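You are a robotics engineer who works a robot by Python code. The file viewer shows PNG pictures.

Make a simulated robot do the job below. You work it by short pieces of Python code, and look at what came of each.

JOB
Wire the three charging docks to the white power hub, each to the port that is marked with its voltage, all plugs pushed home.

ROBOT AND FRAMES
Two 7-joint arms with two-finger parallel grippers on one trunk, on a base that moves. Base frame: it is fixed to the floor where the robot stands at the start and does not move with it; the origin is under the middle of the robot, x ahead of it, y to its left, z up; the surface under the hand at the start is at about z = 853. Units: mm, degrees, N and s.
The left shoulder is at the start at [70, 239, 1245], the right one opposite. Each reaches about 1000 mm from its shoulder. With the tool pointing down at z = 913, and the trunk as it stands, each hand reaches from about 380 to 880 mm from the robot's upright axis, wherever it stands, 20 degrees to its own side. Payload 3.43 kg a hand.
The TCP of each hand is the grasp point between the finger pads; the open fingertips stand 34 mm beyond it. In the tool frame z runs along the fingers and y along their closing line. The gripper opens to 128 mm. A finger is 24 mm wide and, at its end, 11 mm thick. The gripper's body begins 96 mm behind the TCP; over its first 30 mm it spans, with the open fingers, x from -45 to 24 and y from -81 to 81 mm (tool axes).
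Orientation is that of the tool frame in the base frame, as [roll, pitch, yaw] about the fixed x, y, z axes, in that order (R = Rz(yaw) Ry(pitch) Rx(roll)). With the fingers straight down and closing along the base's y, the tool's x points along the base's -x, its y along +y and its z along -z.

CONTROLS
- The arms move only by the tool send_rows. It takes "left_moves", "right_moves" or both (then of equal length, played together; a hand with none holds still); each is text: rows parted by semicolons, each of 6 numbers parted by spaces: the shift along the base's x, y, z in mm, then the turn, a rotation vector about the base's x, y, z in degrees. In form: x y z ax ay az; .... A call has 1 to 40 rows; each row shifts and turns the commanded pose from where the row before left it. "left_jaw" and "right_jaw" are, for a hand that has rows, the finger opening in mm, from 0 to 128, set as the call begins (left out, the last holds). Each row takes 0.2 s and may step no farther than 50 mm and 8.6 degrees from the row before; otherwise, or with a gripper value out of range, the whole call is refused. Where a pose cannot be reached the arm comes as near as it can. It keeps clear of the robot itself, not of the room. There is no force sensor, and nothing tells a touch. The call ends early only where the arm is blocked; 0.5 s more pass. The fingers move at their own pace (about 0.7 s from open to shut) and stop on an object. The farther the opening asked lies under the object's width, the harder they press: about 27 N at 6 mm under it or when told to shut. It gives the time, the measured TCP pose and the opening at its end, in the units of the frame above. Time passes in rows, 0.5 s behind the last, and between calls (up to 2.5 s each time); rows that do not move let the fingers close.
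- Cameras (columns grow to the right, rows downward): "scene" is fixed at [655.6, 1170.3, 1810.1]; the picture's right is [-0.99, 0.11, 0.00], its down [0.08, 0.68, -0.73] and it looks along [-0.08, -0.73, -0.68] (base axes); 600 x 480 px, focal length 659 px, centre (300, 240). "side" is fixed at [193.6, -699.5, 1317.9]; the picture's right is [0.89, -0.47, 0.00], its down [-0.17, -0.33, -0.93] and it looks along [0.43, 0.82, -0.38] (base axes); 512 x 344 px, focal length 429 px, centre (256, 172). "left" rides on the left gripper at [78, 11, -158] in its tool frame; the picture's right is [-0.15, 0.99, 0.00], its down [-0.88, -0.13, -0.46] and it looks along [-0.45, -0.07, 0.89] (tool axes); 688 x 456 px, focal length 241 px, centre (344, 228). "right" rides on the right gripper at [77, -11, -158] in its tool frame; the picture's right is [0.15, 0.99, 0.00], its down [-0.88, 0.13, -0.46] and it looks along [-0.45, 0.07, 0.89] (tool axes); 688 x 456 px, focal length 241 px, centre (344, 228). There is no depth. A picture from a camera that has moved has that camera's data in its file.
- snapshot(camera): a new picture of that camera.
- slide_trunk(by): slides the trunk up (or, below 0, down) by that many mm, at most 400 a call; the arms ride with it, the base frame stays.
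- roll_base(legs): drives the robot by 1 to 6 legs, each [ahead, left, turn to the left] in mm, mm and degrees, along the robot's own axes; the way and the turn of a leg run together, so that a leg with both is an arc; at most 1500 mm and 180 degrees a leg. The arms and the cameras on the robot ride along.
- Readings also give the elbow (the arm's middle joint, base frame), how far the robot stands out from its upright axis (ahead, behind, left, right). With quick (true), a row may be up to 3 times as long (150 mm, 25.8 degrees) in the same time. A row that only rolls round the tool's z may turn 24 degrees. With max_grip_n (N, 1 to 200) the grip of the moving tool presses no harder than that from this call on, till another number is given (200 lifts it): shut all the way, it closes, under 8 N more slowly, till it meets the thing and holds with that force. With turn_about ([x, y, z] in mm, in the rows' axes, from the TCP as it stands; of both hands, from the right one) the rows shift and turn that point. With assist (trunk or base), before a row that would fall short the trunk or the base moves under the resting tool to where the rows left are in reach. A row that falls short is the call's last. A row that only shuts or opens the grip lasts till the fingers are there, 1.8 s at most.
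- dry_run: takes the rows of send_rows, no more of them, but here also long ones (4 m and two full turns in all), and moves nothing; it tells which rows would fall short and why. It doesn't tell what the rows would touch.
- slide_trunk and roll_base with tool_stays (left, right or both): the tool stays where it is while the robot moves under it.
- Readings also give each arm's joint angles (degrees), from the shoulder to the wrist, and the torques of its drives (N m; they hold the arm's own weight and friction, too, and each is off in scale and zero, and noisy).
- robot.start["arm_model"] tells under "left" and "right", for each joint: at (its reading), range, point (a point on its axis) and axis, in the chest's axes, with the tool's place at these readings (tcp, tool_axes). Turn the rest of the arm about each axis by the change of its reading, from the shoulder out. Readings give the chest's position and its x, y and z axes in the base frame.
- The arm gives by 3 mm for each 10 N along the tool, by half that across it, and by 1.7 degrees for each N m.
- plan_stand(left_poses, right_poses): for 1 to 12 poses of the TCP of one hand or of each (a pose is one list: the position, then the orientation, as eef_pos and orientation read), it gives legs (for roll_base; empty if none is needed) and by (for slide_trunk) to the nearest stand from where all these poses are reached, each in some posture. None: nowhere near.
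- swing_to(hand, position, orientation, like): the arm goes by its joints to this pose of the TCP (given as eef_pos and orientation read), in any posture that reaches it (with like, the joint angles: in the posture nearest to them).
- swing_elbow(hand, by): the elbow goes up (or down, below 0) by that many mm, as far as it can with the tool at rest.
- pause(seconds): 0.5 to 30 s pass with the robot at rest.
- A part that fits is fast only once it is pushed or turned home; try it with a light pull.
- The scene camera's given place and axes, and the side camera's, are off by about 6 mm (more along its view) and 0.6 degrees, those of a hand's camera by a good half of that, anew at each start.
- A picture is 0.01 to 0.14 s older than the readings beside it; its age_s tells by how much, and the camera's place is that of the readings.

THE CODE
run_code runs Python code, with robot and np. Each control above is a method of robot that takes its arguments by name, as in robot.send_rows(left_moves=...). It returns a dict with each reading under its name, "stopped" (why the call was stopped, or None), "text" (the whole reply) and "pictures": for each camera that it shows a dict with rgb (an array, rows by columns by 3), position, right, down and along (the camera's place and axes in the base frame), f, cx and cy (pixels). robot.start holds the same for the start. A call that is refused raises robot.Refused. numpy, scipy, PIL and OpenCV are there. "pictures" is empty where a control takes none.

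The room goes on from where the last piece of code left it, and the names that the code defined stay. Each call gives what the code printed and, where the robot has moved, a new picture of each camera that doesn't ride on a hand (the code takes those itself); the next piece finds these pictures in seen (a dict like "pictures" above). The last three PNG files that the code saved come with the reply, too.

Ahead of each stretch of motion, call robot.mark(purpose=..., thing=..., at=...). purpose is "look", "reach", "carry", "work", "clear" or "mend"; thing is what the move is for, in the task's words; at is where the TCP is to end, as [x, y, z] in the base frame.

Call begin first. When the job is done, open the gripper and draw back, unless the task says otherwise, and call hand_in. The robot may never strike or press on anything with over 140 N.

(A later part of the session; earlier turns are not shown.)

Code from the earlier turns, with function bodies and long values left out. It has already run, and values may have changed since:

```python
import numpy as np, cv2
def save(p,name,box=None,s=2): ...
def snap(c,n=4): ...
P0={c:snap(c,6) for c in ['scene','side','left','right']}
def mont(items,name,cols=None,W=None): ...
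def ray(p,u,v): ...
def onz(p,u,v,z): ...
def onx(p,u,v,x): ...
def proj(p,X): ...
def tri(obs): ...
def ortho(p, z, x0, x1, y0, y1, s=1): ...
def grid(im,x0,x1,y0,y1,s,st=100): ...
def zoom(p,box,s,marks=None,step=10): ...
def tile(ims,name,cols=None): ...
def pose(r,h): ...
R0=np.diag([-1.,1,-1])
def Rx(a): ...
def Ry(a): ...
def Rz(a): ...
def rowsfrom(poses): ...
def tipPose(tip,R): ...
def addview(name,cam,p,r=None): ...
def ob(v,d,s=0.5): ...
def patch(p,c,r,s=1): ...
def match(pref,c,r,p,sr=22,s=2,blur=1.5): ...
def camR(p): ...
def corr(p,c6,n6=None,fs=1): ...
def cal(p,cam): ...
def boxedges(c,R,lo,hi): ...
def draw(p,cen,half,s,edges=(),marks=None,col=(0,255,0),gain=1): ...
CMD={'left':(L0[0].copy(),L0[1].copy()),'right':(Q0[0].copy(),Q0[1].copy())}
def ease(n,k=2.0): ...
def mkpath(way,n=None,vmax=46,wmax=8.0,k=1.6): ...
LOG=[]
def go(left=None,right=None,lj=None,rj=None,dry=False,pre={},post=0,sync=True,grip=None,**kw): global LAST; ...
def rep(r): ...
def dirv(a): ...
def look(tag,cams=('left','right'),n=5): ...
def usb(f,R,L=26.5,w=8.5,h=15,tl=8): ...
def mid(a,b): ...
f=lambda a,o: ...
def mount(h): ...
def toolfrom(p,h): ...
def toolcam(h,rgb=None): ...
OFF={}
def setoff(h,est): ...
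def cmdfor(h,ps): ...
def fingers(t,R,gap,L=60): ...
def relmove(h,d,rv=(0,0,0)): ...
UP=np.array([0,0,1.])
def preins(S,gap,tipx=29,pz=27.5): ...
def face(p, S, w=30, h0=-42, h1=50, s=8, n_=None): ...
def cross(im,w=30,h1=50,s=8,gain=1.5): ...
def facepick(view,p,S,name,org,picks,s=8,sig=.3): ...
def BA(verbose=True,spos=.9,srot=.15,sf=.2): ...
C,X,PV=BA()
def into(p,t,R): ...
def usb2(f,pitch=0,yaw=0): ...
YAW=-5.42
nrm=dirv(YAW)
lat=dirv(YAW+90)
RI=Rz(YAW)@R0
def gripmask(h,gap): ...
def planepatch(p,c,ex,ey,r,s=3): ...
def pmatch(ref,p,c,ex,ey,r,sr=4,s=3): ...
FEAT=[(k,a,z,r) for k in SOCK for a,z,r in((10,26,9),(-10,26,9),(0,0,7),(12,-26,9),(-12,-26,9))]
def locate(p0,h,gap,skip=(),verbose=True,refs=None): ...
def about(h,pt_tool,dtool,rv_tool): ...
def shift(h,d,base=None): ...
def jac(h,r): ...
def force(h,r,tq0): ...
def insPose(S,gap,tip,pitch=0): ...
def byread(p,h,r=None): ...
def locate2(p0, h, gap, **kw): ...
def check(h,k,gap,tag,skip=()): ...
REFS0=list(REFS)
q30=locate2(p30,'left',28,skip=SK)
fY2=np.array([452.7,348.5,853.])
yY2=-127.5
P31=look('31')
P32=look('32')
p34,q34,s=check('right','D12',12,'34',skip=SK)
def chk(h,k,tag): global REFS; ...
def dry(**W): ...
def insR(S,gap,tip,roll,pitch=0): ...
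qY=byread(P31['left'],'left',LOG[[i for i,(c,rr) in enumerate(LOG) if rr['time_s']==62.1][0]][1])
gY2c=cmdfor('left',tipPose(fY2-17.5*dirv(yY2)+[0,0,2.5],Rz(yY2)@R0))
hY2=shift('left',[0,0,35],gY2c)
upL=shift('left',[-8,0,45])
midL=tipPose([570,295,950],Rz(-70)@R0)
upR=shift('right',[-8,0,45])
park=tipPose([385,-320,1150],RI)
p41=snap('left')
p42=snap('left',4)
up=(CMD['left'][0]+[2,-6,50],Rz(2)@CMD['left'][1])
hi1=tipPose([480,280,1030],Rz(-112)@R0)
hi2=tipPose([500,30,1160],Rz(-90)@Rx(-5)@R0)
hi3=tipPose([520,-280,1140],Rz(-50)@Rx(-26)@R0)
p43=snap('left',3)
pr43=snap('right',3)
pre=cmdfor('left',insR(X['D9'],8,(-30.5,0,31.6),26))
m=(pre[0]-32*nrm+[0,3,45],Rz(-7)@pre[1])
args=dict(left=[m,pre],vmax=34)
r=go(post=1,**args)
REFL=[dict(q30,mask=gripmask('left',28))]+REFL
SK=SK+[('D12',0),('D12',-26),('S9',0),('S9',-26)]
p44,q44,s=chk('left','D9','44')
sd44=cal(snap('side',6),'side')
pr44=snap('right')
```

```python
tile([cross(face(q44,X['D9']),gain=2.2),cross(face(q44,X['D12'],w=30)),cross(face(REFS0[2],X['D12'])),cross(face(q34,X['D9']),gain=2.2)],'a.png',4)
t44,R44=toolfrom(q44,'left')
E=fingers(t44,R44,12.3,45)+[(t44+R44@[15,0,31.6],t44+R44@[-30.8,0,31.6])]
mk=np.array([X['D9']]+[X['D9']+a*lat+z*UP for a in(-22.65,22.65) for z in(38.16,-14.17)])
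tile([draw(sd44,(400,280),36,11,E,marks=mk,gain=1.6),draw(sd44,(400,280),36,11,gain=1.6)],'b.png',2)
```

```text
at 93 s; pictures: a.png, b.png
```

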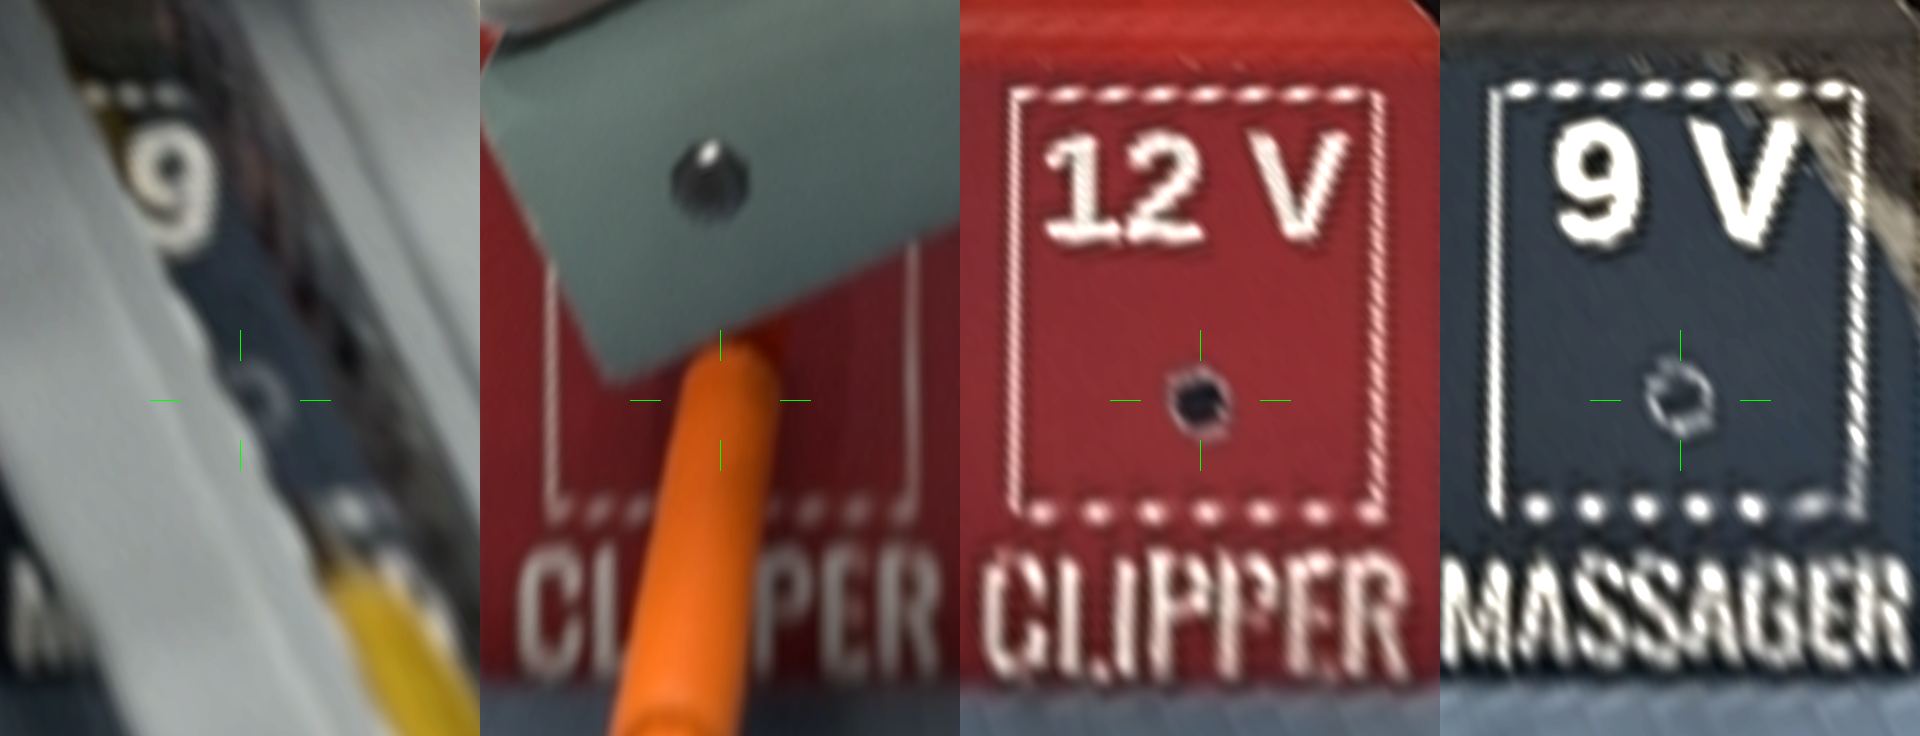

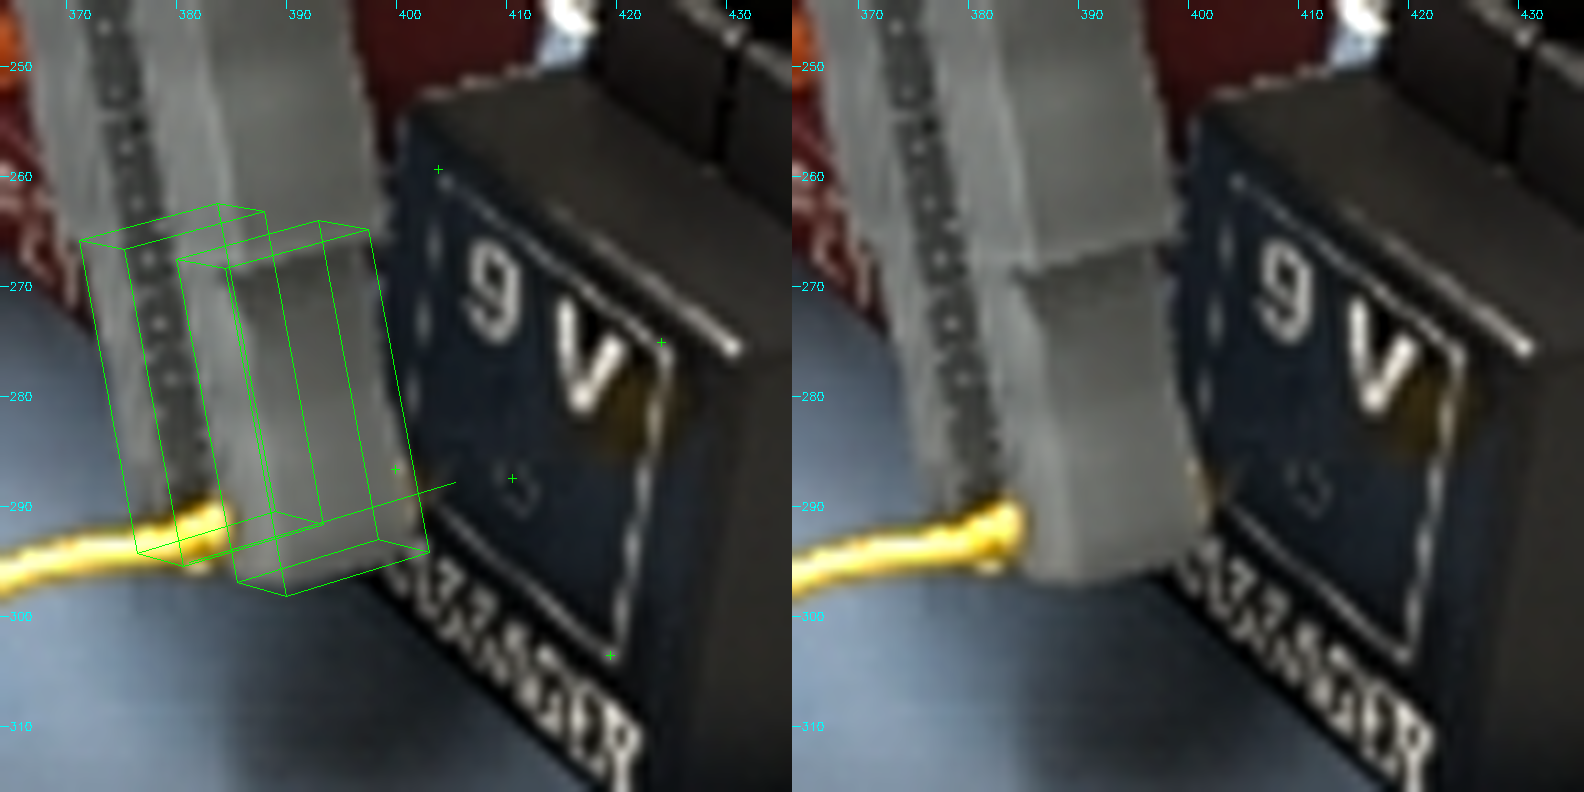

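```python
FEAT=[f for f in FEAT if f[0]!='D12' or f[2]>0]+[('D12',19.5,-26,5.5),('D12',-16,-26,7),('D12',-20,-12,5)]
print(proj(toolcam('left'),[-39.5,-2.84,34.3]))
r=go(left=[relmove('left',(-7.8,-2.8,2.4))],vmax=4,post=1); tqL=np.array(r['left_joint torques'])
p45=snap('left',5); q45=byread(p45,'left'); t45,R45=toolfrom(q45,'left'); print('by reading',R45.T@(X['D9']-t45))
sd45=cal(snap('side',6),'side')
tile([cross(face(q45,X['D9']),gain=2.2),cross(face(q45,X['D12'],w=30))],'a.png',2)
E=fingers(t45,R45,12.3,45)+[(t45+R45@[15,0,31.6],t45+R45@[-30.8,0,31.6])]
tile([draw(p45,(342,234),24,16,gain=2.2),draw(sd45,(400,286),24,16,gain=1.9),draw(p44,(342,234),24,16,gain=2.2),draw(sd45,(400,286),24,16,E,marks=mk,gain=1.6)],'b.png',2)
```

```text
[343.6  248.23]
5 rows; t 94.0 stopped None
  left [ 629.9 -302.4  921.4] err [-0.48 -0.37  1.93] [ 0.18 -0.22 -0.08] gap 11.0 q [88.1, -17.2, -111.1, 49.3, 118.3, -51.5, 51.9]
  right [ 384.4 -323.1 1185.1] err [-0.6 -3.1  1.1] [0.01 0.1  0.12] gap 30.1 q [144.1, 63.9, -120.6, 135.2, -61.3, 88.8, -109.9]
by reading [-31.23   2.04  30.91]
at 94 s; pictures: scene, side, a.png, b.png
```

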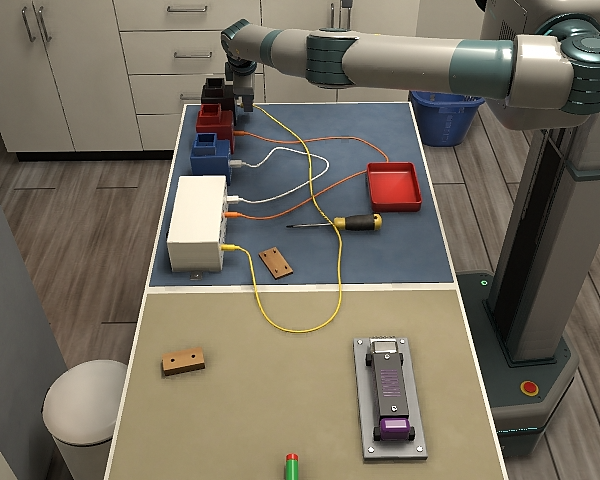

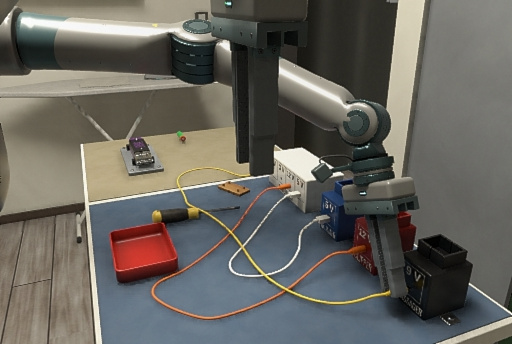

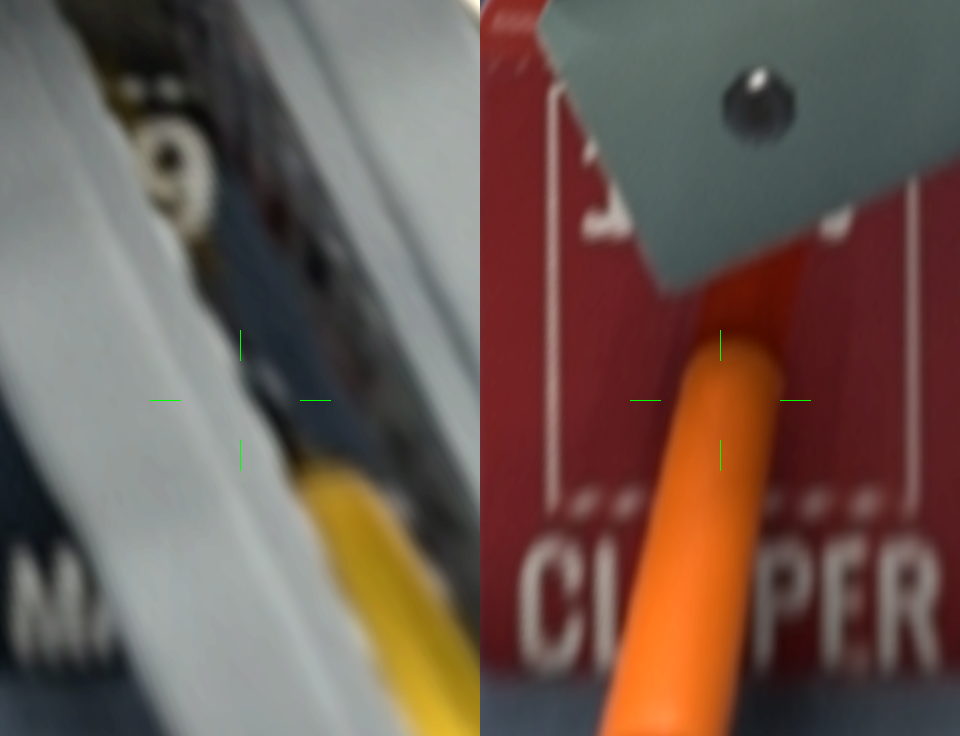

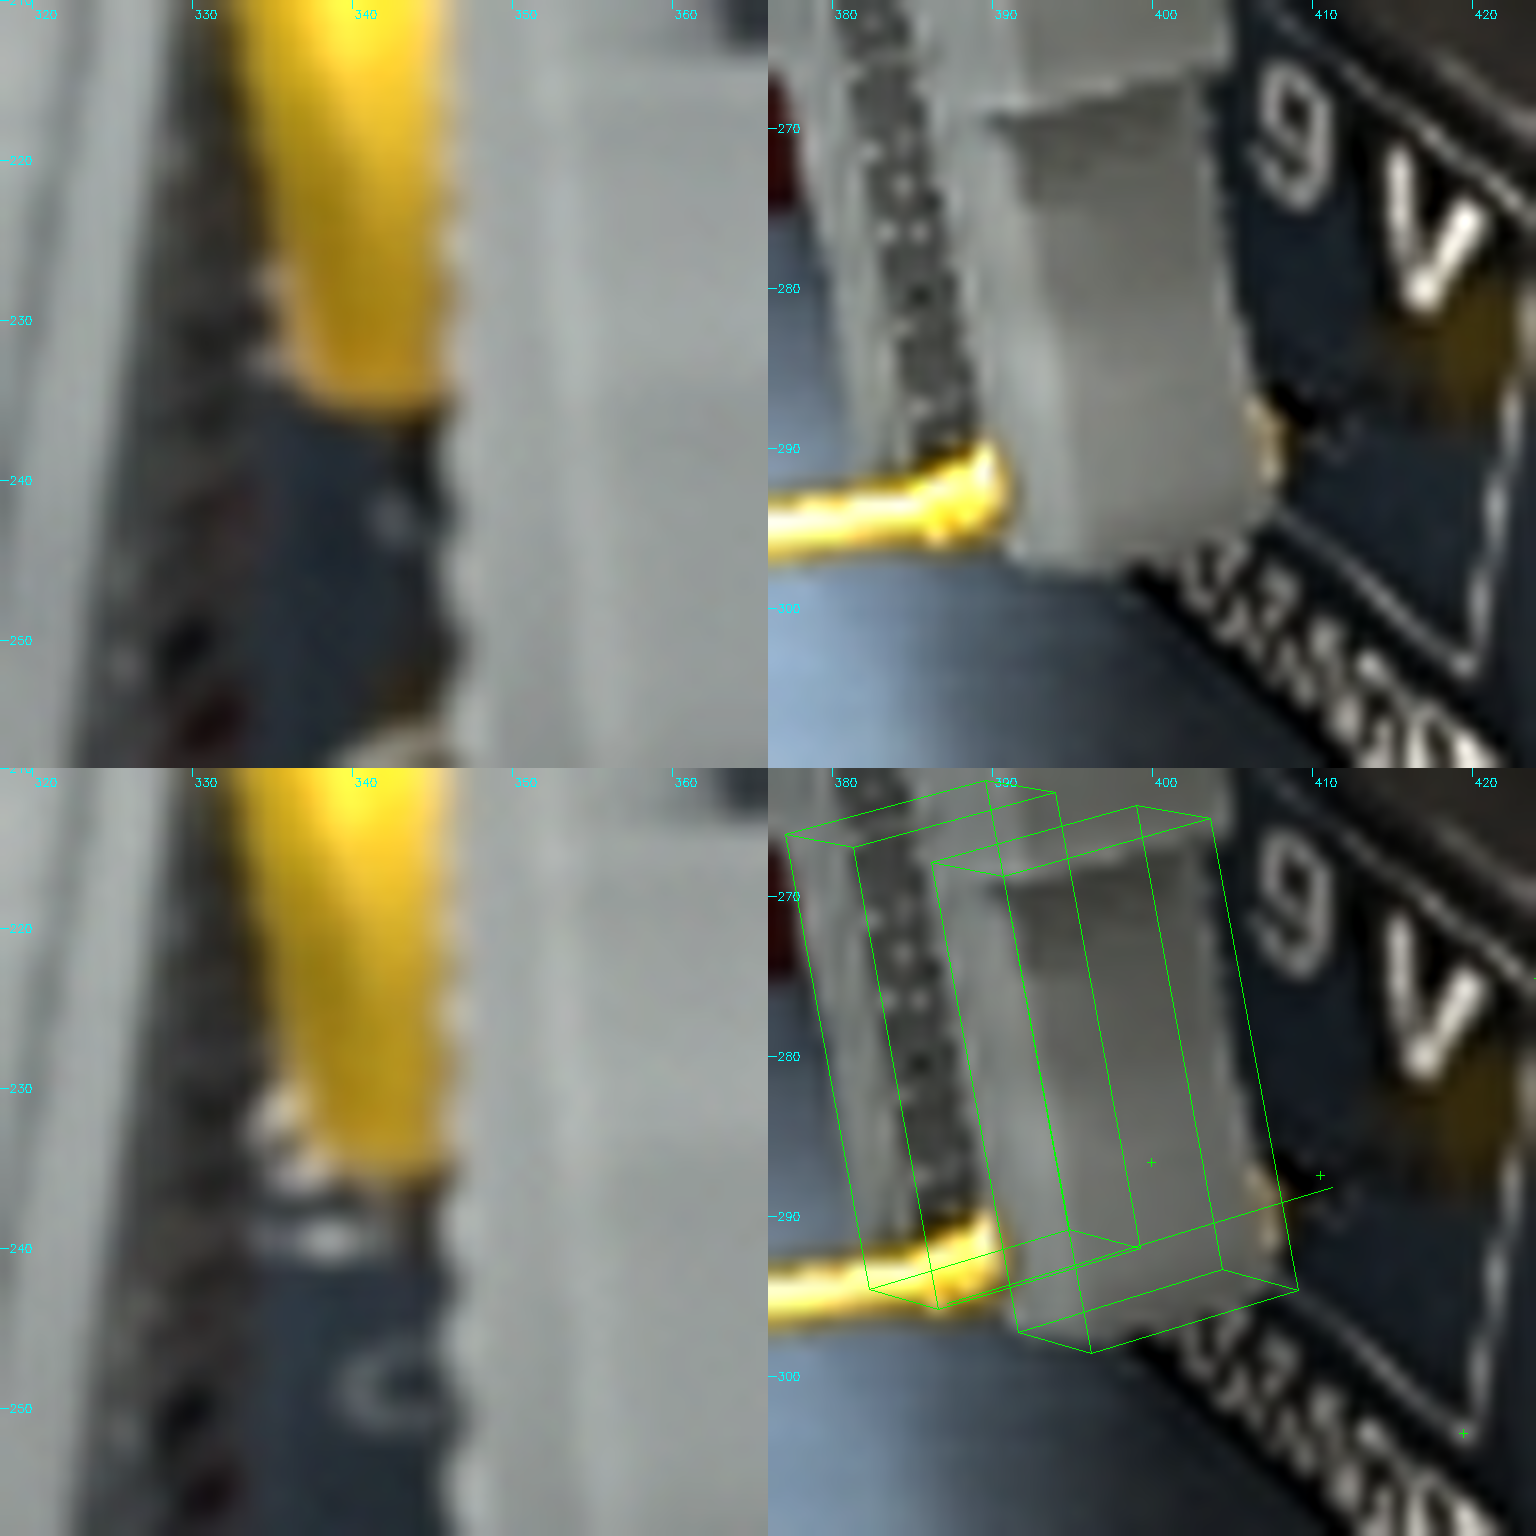

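```python
w2=shift('left',18.2*nrm)
assert 'every row' in go(left=[w2],vmax=3,dry=True)['text']
robot.mark(purpose='work',thing='yellow lead, plug into the 9 V dock',at=w2[0].tolist())
r=go(left=[w2],vmax=3,post=1); print('F',force('left',r,tqL),r['left_joint torques'],tqL)
p46=snap('left',5); q46=byread(p46,'left'); t46,R46=toolfrom(q46,'left'); print('by reading',R46.T@(X['D9']-t46))
sd46=cal(snap('side',6),'side')
tile([cross(face(q46,X['D9']),gain=2.2),cross(face(q46,X['D12'],w=30))],'a.png',2)
tile([draw(p46,(342,228),28,14,gain=2.2),draw(sd46,(404,286),24,16,gain=1.9)],'b.png',2)
```

```text
8 rows: every row is in reach
9 rows; t 96.0 stopped None
  left [ 643.  -303.3  919.5] err [-5.5   0.45  0.03] [ 0.35  0.47 -0.38] gap 11.0 q [86.2, -19.3, -109.3, 41.9, 119.3, -55.3, 46.9]
  right [ 383.8 -322.8 1183.3] err [-1.2 -2.8 -0.7] [-0.1   0.01  0.12] gap 30.1 q [143.9, 63.8, -120.7, 135.1, -61.4, 88.7, -110.1]
F [11.9  -4.94 -2.98] [29.88, 3.06, 6.27, -6.37, -1.29, 2.94, -0.15] [26.86  0.23  7.35 -1.52  0.18  0.37 -0.11]
by reading [-18.5    0.81  29.07]
at 96 s; pictures: scene, side, a.png, b.png
```

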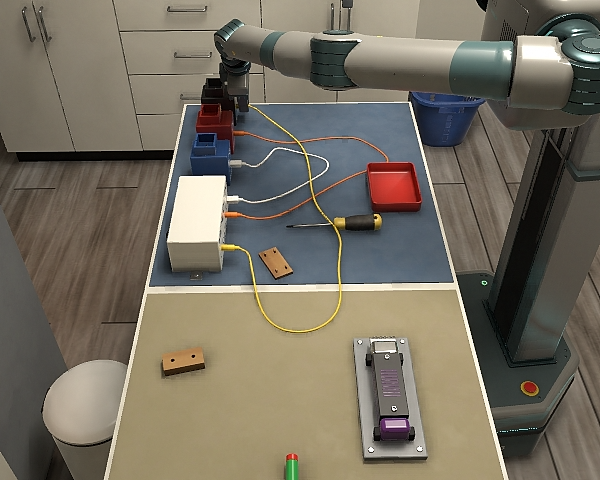

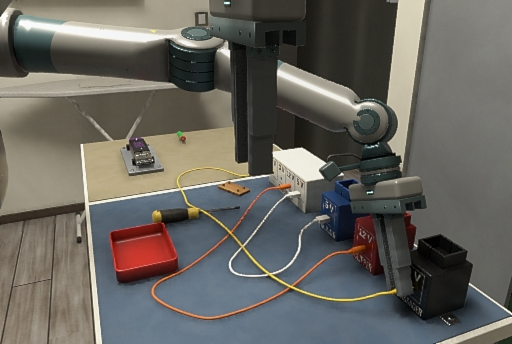

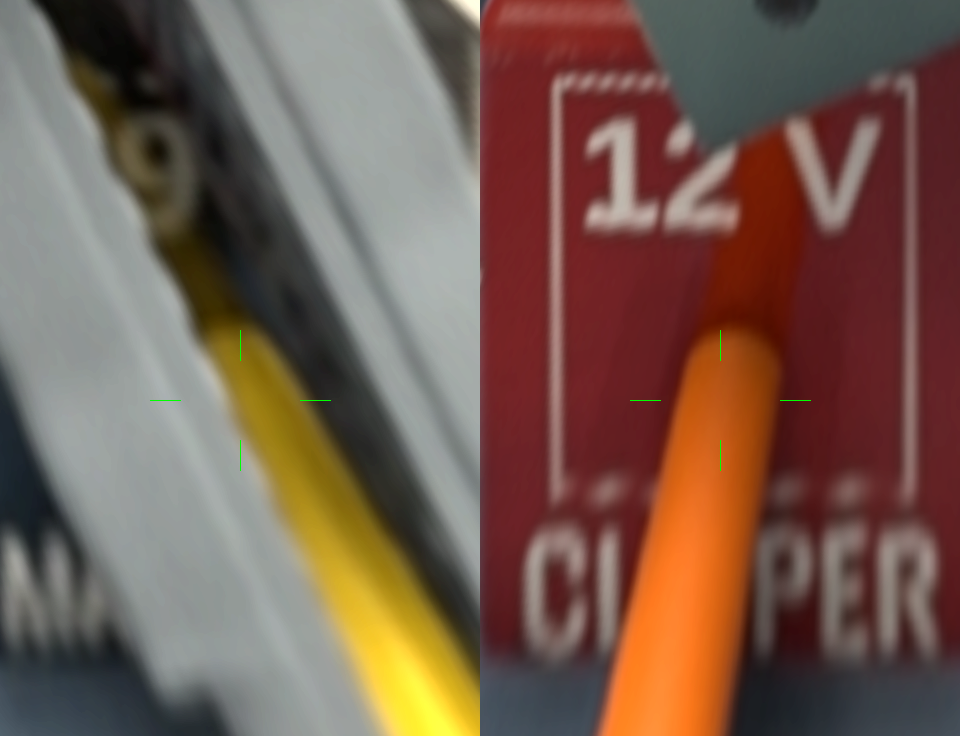

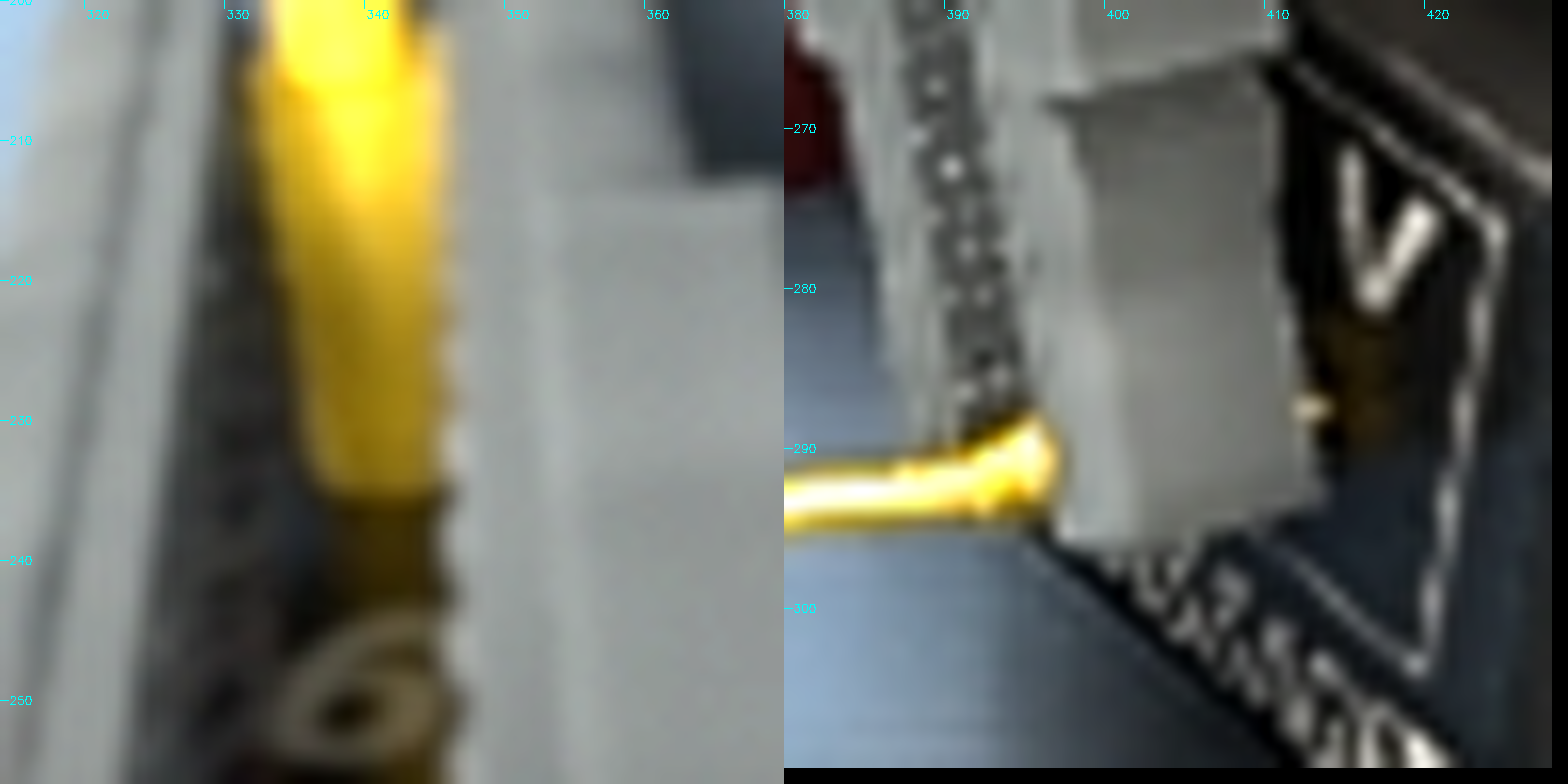

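```python
r=go(left=[shift('left',2.0*nrm)],post=1); print('F',force('left',r,tqL))
p47=snap('left',5)
g=shift('left',-9.5*nrm)
robot.mark(purpose='work',thing='yellow lead, light pull at the 9 V dock',at=g[0].tolist())
r=go(left=[g],vmax=3.5,post=1); print('F',force('left',r,tqL),r['left_joint torques'])
p48=snap('left',5)
def off9(a,b_):
    T=a['rgb'][242:256,333:345].astype(np.float32).mean(2); I=b_['rgb'][237:261,329:349].astype(np.float32).mean(2)
    up_=lambda m:cv2.resize(m,None,fx=10,fy=10,interpolation=cv2.INTER_CUBIC)
    M=cv2.matchTemplate(up_(I),up_(T),cv2.TM_CCOEFF_NORMED); i,j=np.unravel_index(M.argmax(),M.shape); return (j/10-4,i/10-5,M.max())
print(off9(p46,p47),off9(p46,p48))
tile([draw(p_,(342,232),26,12,gain=2.2) for p_ in(p46,p47,p48)],'b.png',3)
```

```text
2 rows; t 96.6 stopped None
  left [ 643.2 -303.4  919.6] err [-7.29  0.54  0.13] [ 0.46  0.56 -0.68] gap 11.0 q [86.0, -19.6, -109.1, 41.1, 119.4, -55.9, 46.4]
  right [ 383.6 -322.8 1183.4] err [-1.4 -2.8 -0.6] [-0.1   0.01  0.12] gap 30.1 q [143.9, 63.9, -120.7, 135.0, -61.4, 88.7, -110.1]
F [15.36 -6.51 -3.92]
6 rows; t 97.9 stopped None
  left [ 642.6 -303.4  919.1] err [ 1.57 -0.36 -0.37] [ 0.06 -0.41  0.02] gap 11.0 q [86.9, -18.2, -109.7, 45.2, 118.0, -53.3, 49.4]
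  right [ 384.6 -323.9 1182.9] err [-0.4 -3.9 -1.1] [0.01 0.1  0.12] gap 30.1 q [144.1, 63.9, -120.6, 135.2, -61.3, 88.8, -109.9]
F [-1.87  0.41 -0.89] [26.58, 0.11, 6.41, -0.13, 0.54, 0.15, -0.01]
(np.float64(0.0), np.float64(-0.09999999999999964), np.float32(0.99395585)) (np.float64(0.09999999999999964), np.float64(0.5), np.float32(0.9805528))
at 98 s; pictures: scene, side, b.png
```

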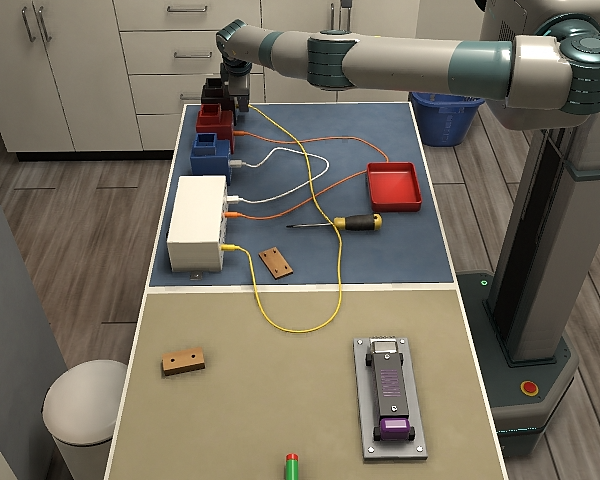

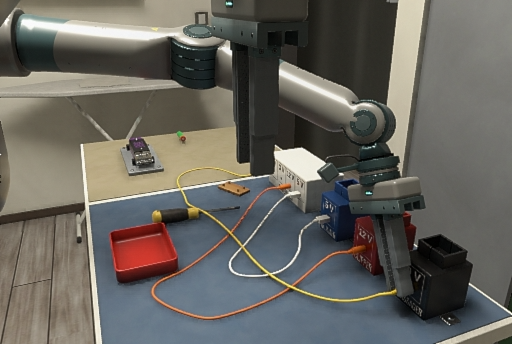

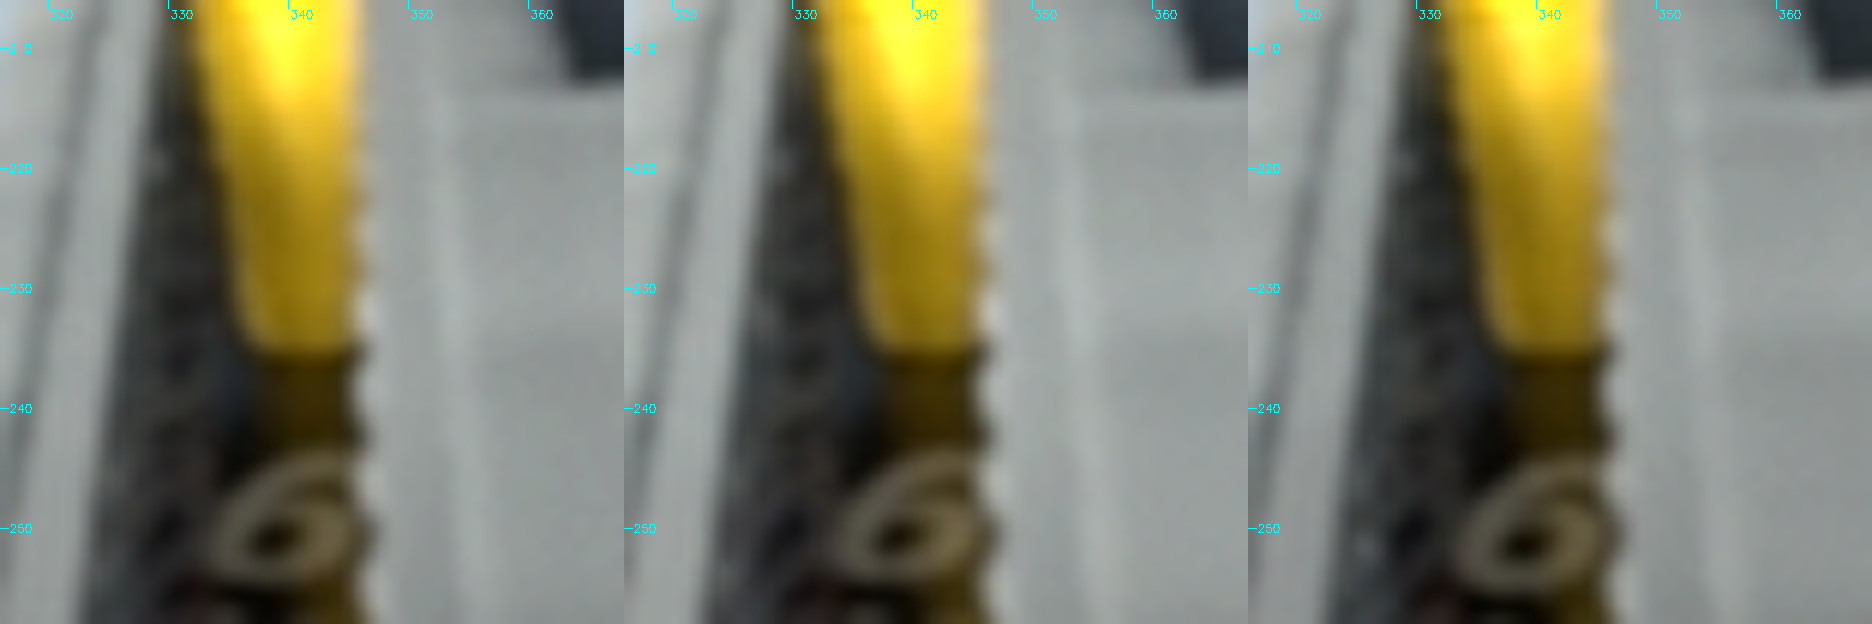

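```python
r=go(left=[shift('left',-1.6*nrm)],post=1); print('F',force('left',r,tqL),r['left_joint torques'])
p49=snap('left',5); print(off9(p46,p49))
tile([draw(p_,(342,232),26,12,gain=2.2) for p_ in(p48,p49)],'b.png',2)
```

```text
2 rows; t 98.4 stopped None
  left [ 641.2 -303.3  919.4] err [ 1.76 -0.41 -0.07] [ 0.03 -0.71  0.02] gap 11.0 q [87.1, -17.9, -109.9, 46.2, 117.6, -52.7, 50.1]
  right [ 385.1 -324.2 1182.5] err [ 0.1 -4.2 -1.5] [0.01 0.1  0.12] gap 30.1 q [144.1, 63.9, -120.6, 135.3, -61.3, 88.8, -109.9]
F [-6.98  2.3   0.4 ] [25.5, -1.72, 6.78, 1.95, 1.23, -0.88, -0.04]
(np.float64(0.0), np.float64(0.7000000000000002), np.float32(0.98058665))
at 98 s; pictures: scene, side, b.png
```

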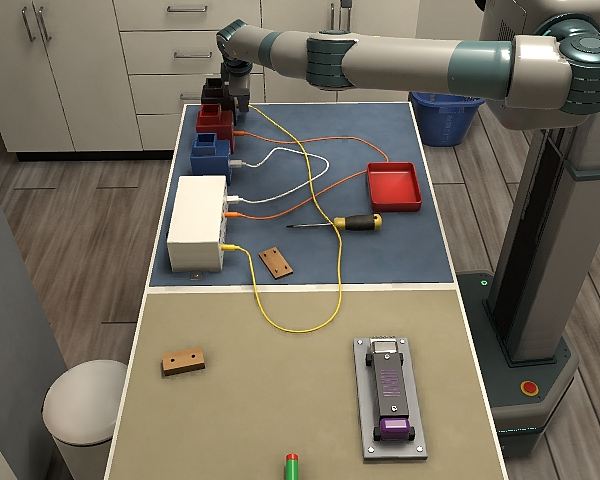

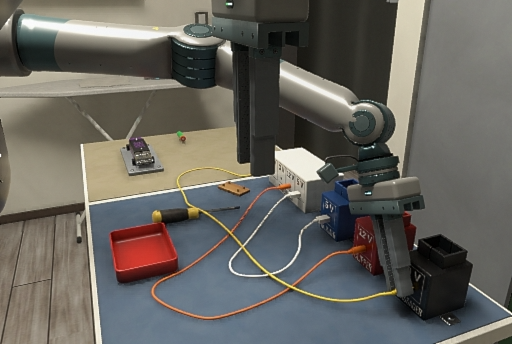

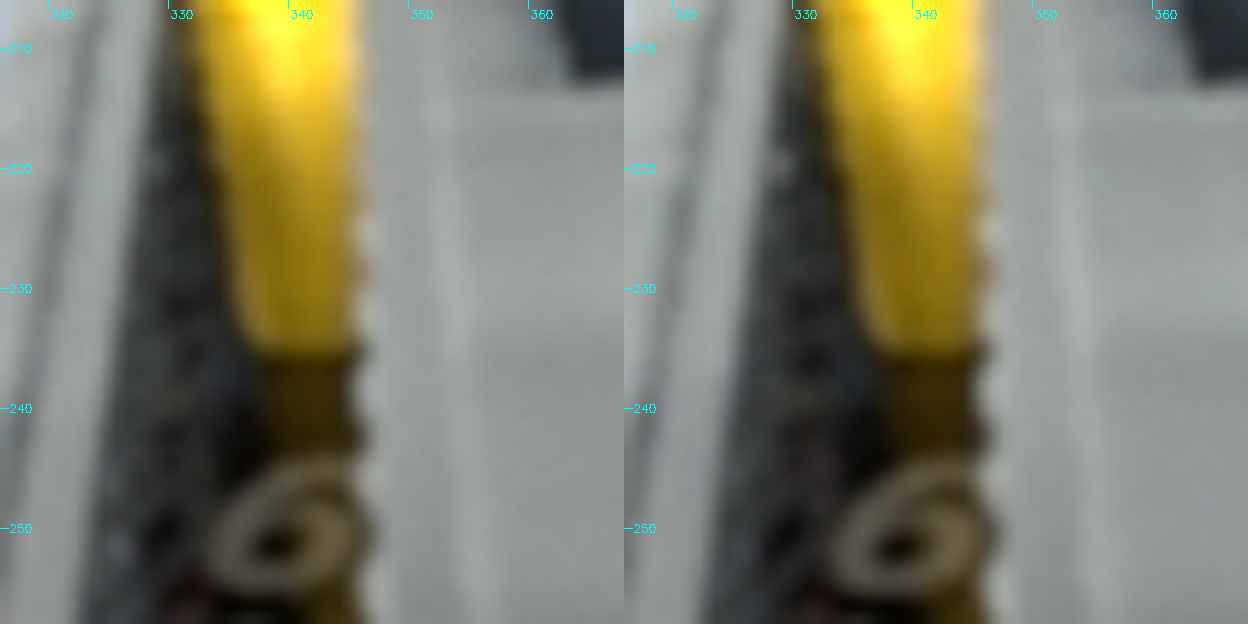

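```python
fin=tipPose([500,20,1080],RI)
robot.mark(purpose='clear',thing='yellow lead, plug in the 9 V dock',at=fin[0].tolist())
r=go(left=[],lj=32)
b1=relmove('left',(6,0,-50))
args=dict(left=[b1,tipPose([560,-160,1020],Rz(YAW)@Rx(-16)@R0),fin])
assert 'every row' in go(dry=True,**args)['text']
r=go(post=1,**args)
F={c:snap(c,6) for c in('left','right','side','scene')}
tile([zoom(F['side'],(260,160,440,320),8)],'a.png')
tile([zoom(F['scene'],(200,85,280,265),7),zoom(P0['scene'],(200,85,280,265),7)],'b.png')
save(F['left'],'l.png',s=2)
```

```text
1 rows; t 99.1 stopped None
  left [ 639.3 -304.1  920.2] err [-0.14 -1.21  0.73] [ 0.19 -0.12  0.02] gap 32.0 q [87.0, -18.0, -109.7, 45.9, 118.0, -53.3, 50.0]
  right [ 384.4 -324.  1182.6] err [-0.6 -4.  -1.4] [0.01 0.1  0.12] gap 30.1 q [144.0, 63.9, -120.7, 135.2, -61.3, 88.8, -110.0]
11 rows: every row is in reach
12 rows; t 101.9 stopped None
  left [ 502.    18.4 1114.3] err [ 2.  -1.6  0.3] [-0.12 -0.19 -0.38] gap 32.0 q [125.3, 15.7, -116.2, 111.3, 118.3, -65.8, 75.9]
  right [ 384.4 -324.1 1182.7] err [-0.6 -4.1 -1.3] [0.01 0.1  0.12] gap 30.1 q [144.5, 63.9, -120.2, 134.5, -60.5, 89.6, -110.4]
at 102 s; pictures: scene, side, a.png, b.png, l.png
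```

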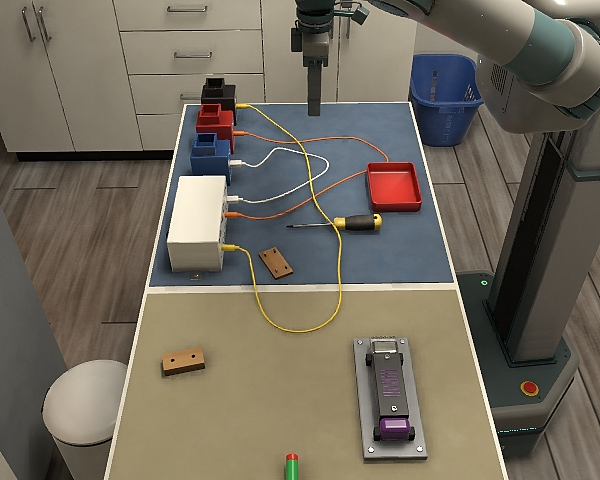

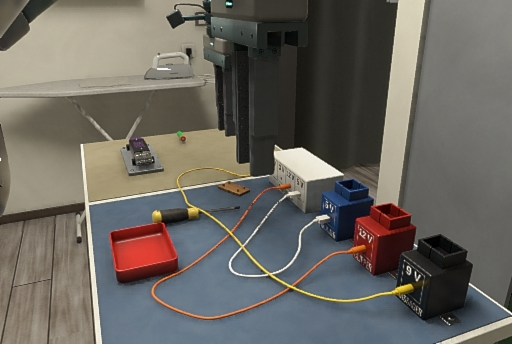

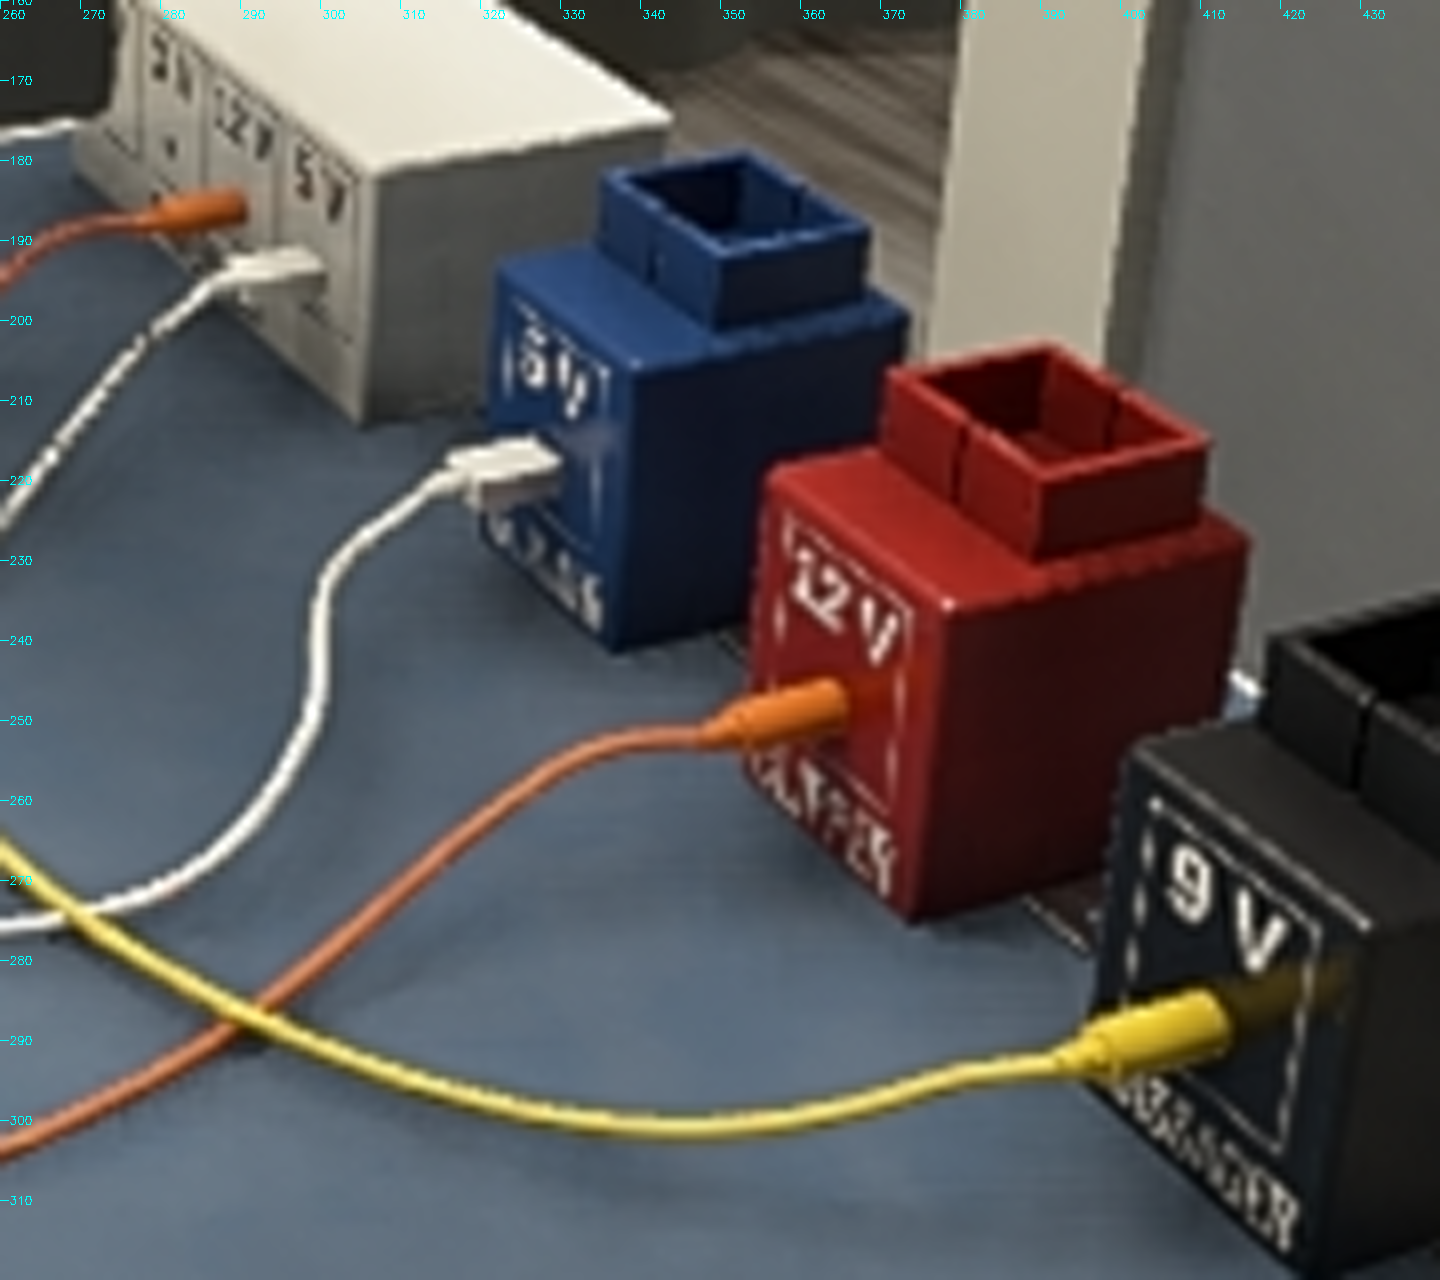

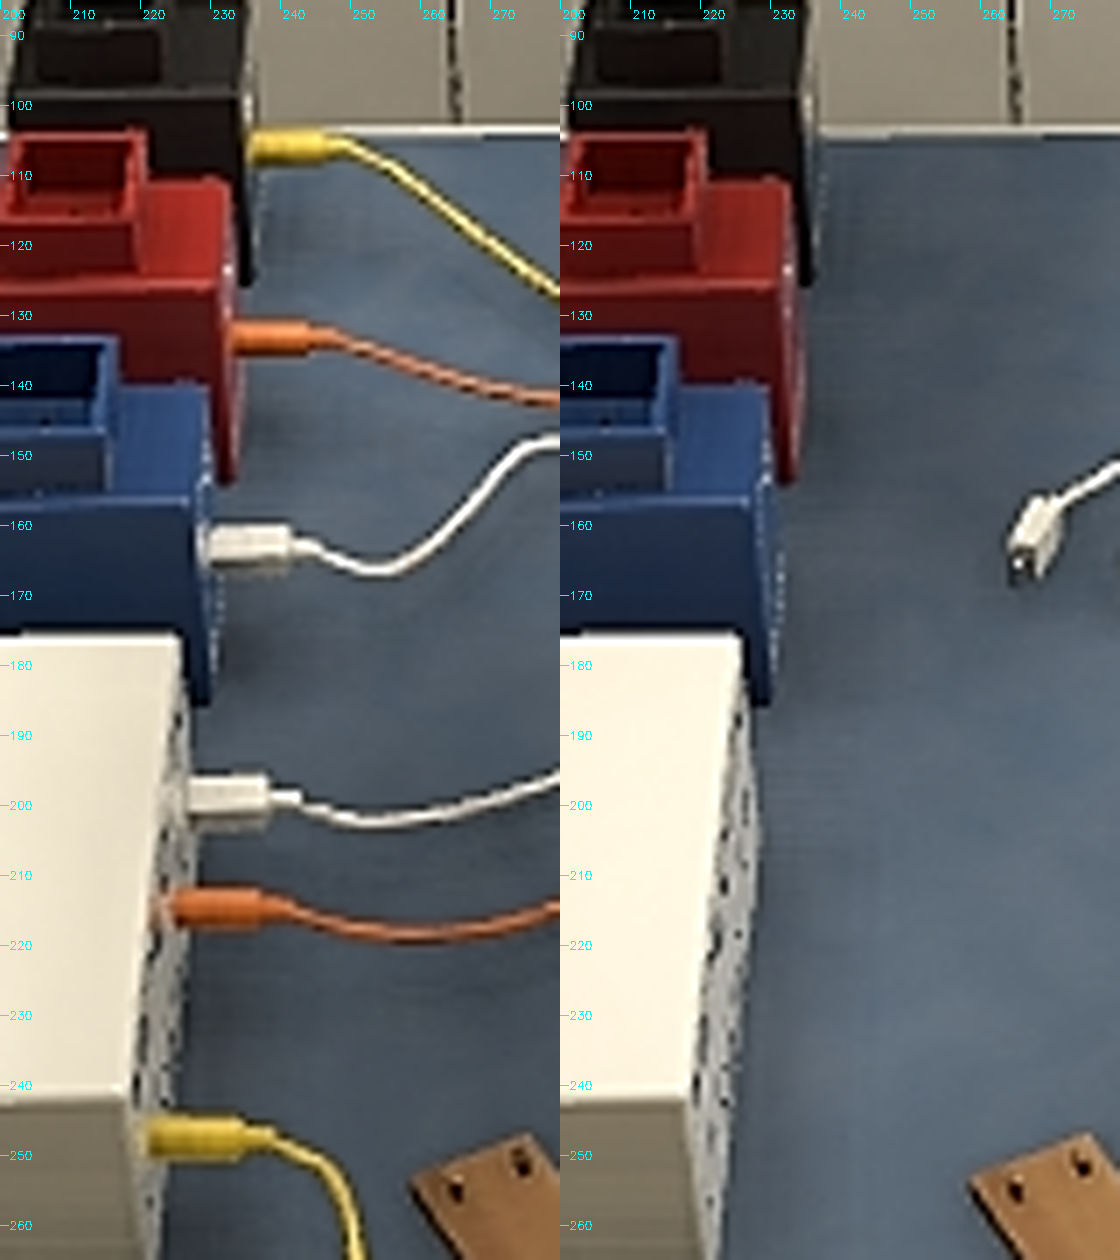

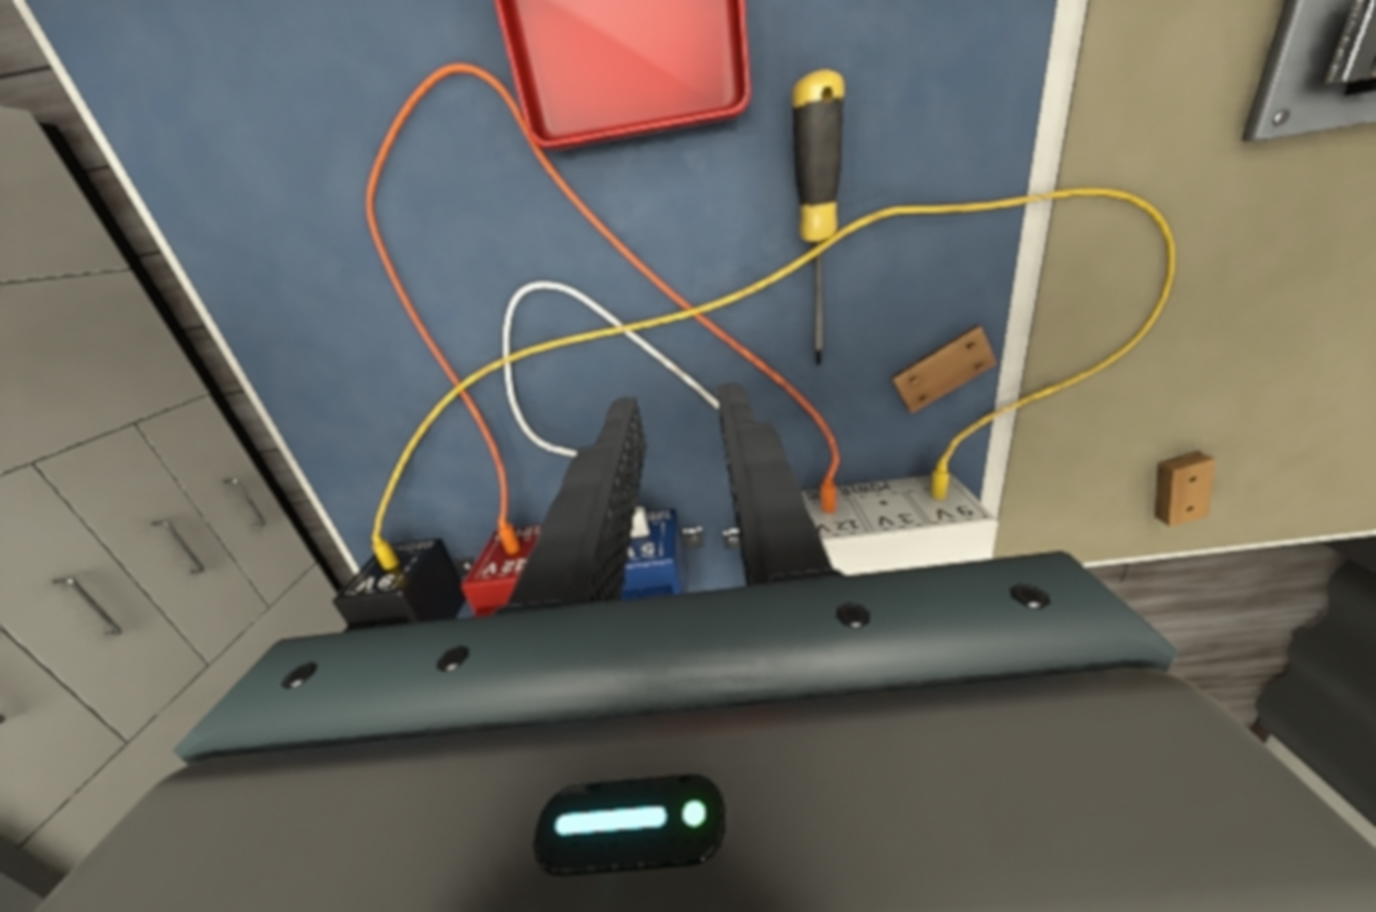

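Request:
hand_in()

```text
Handed in.
```

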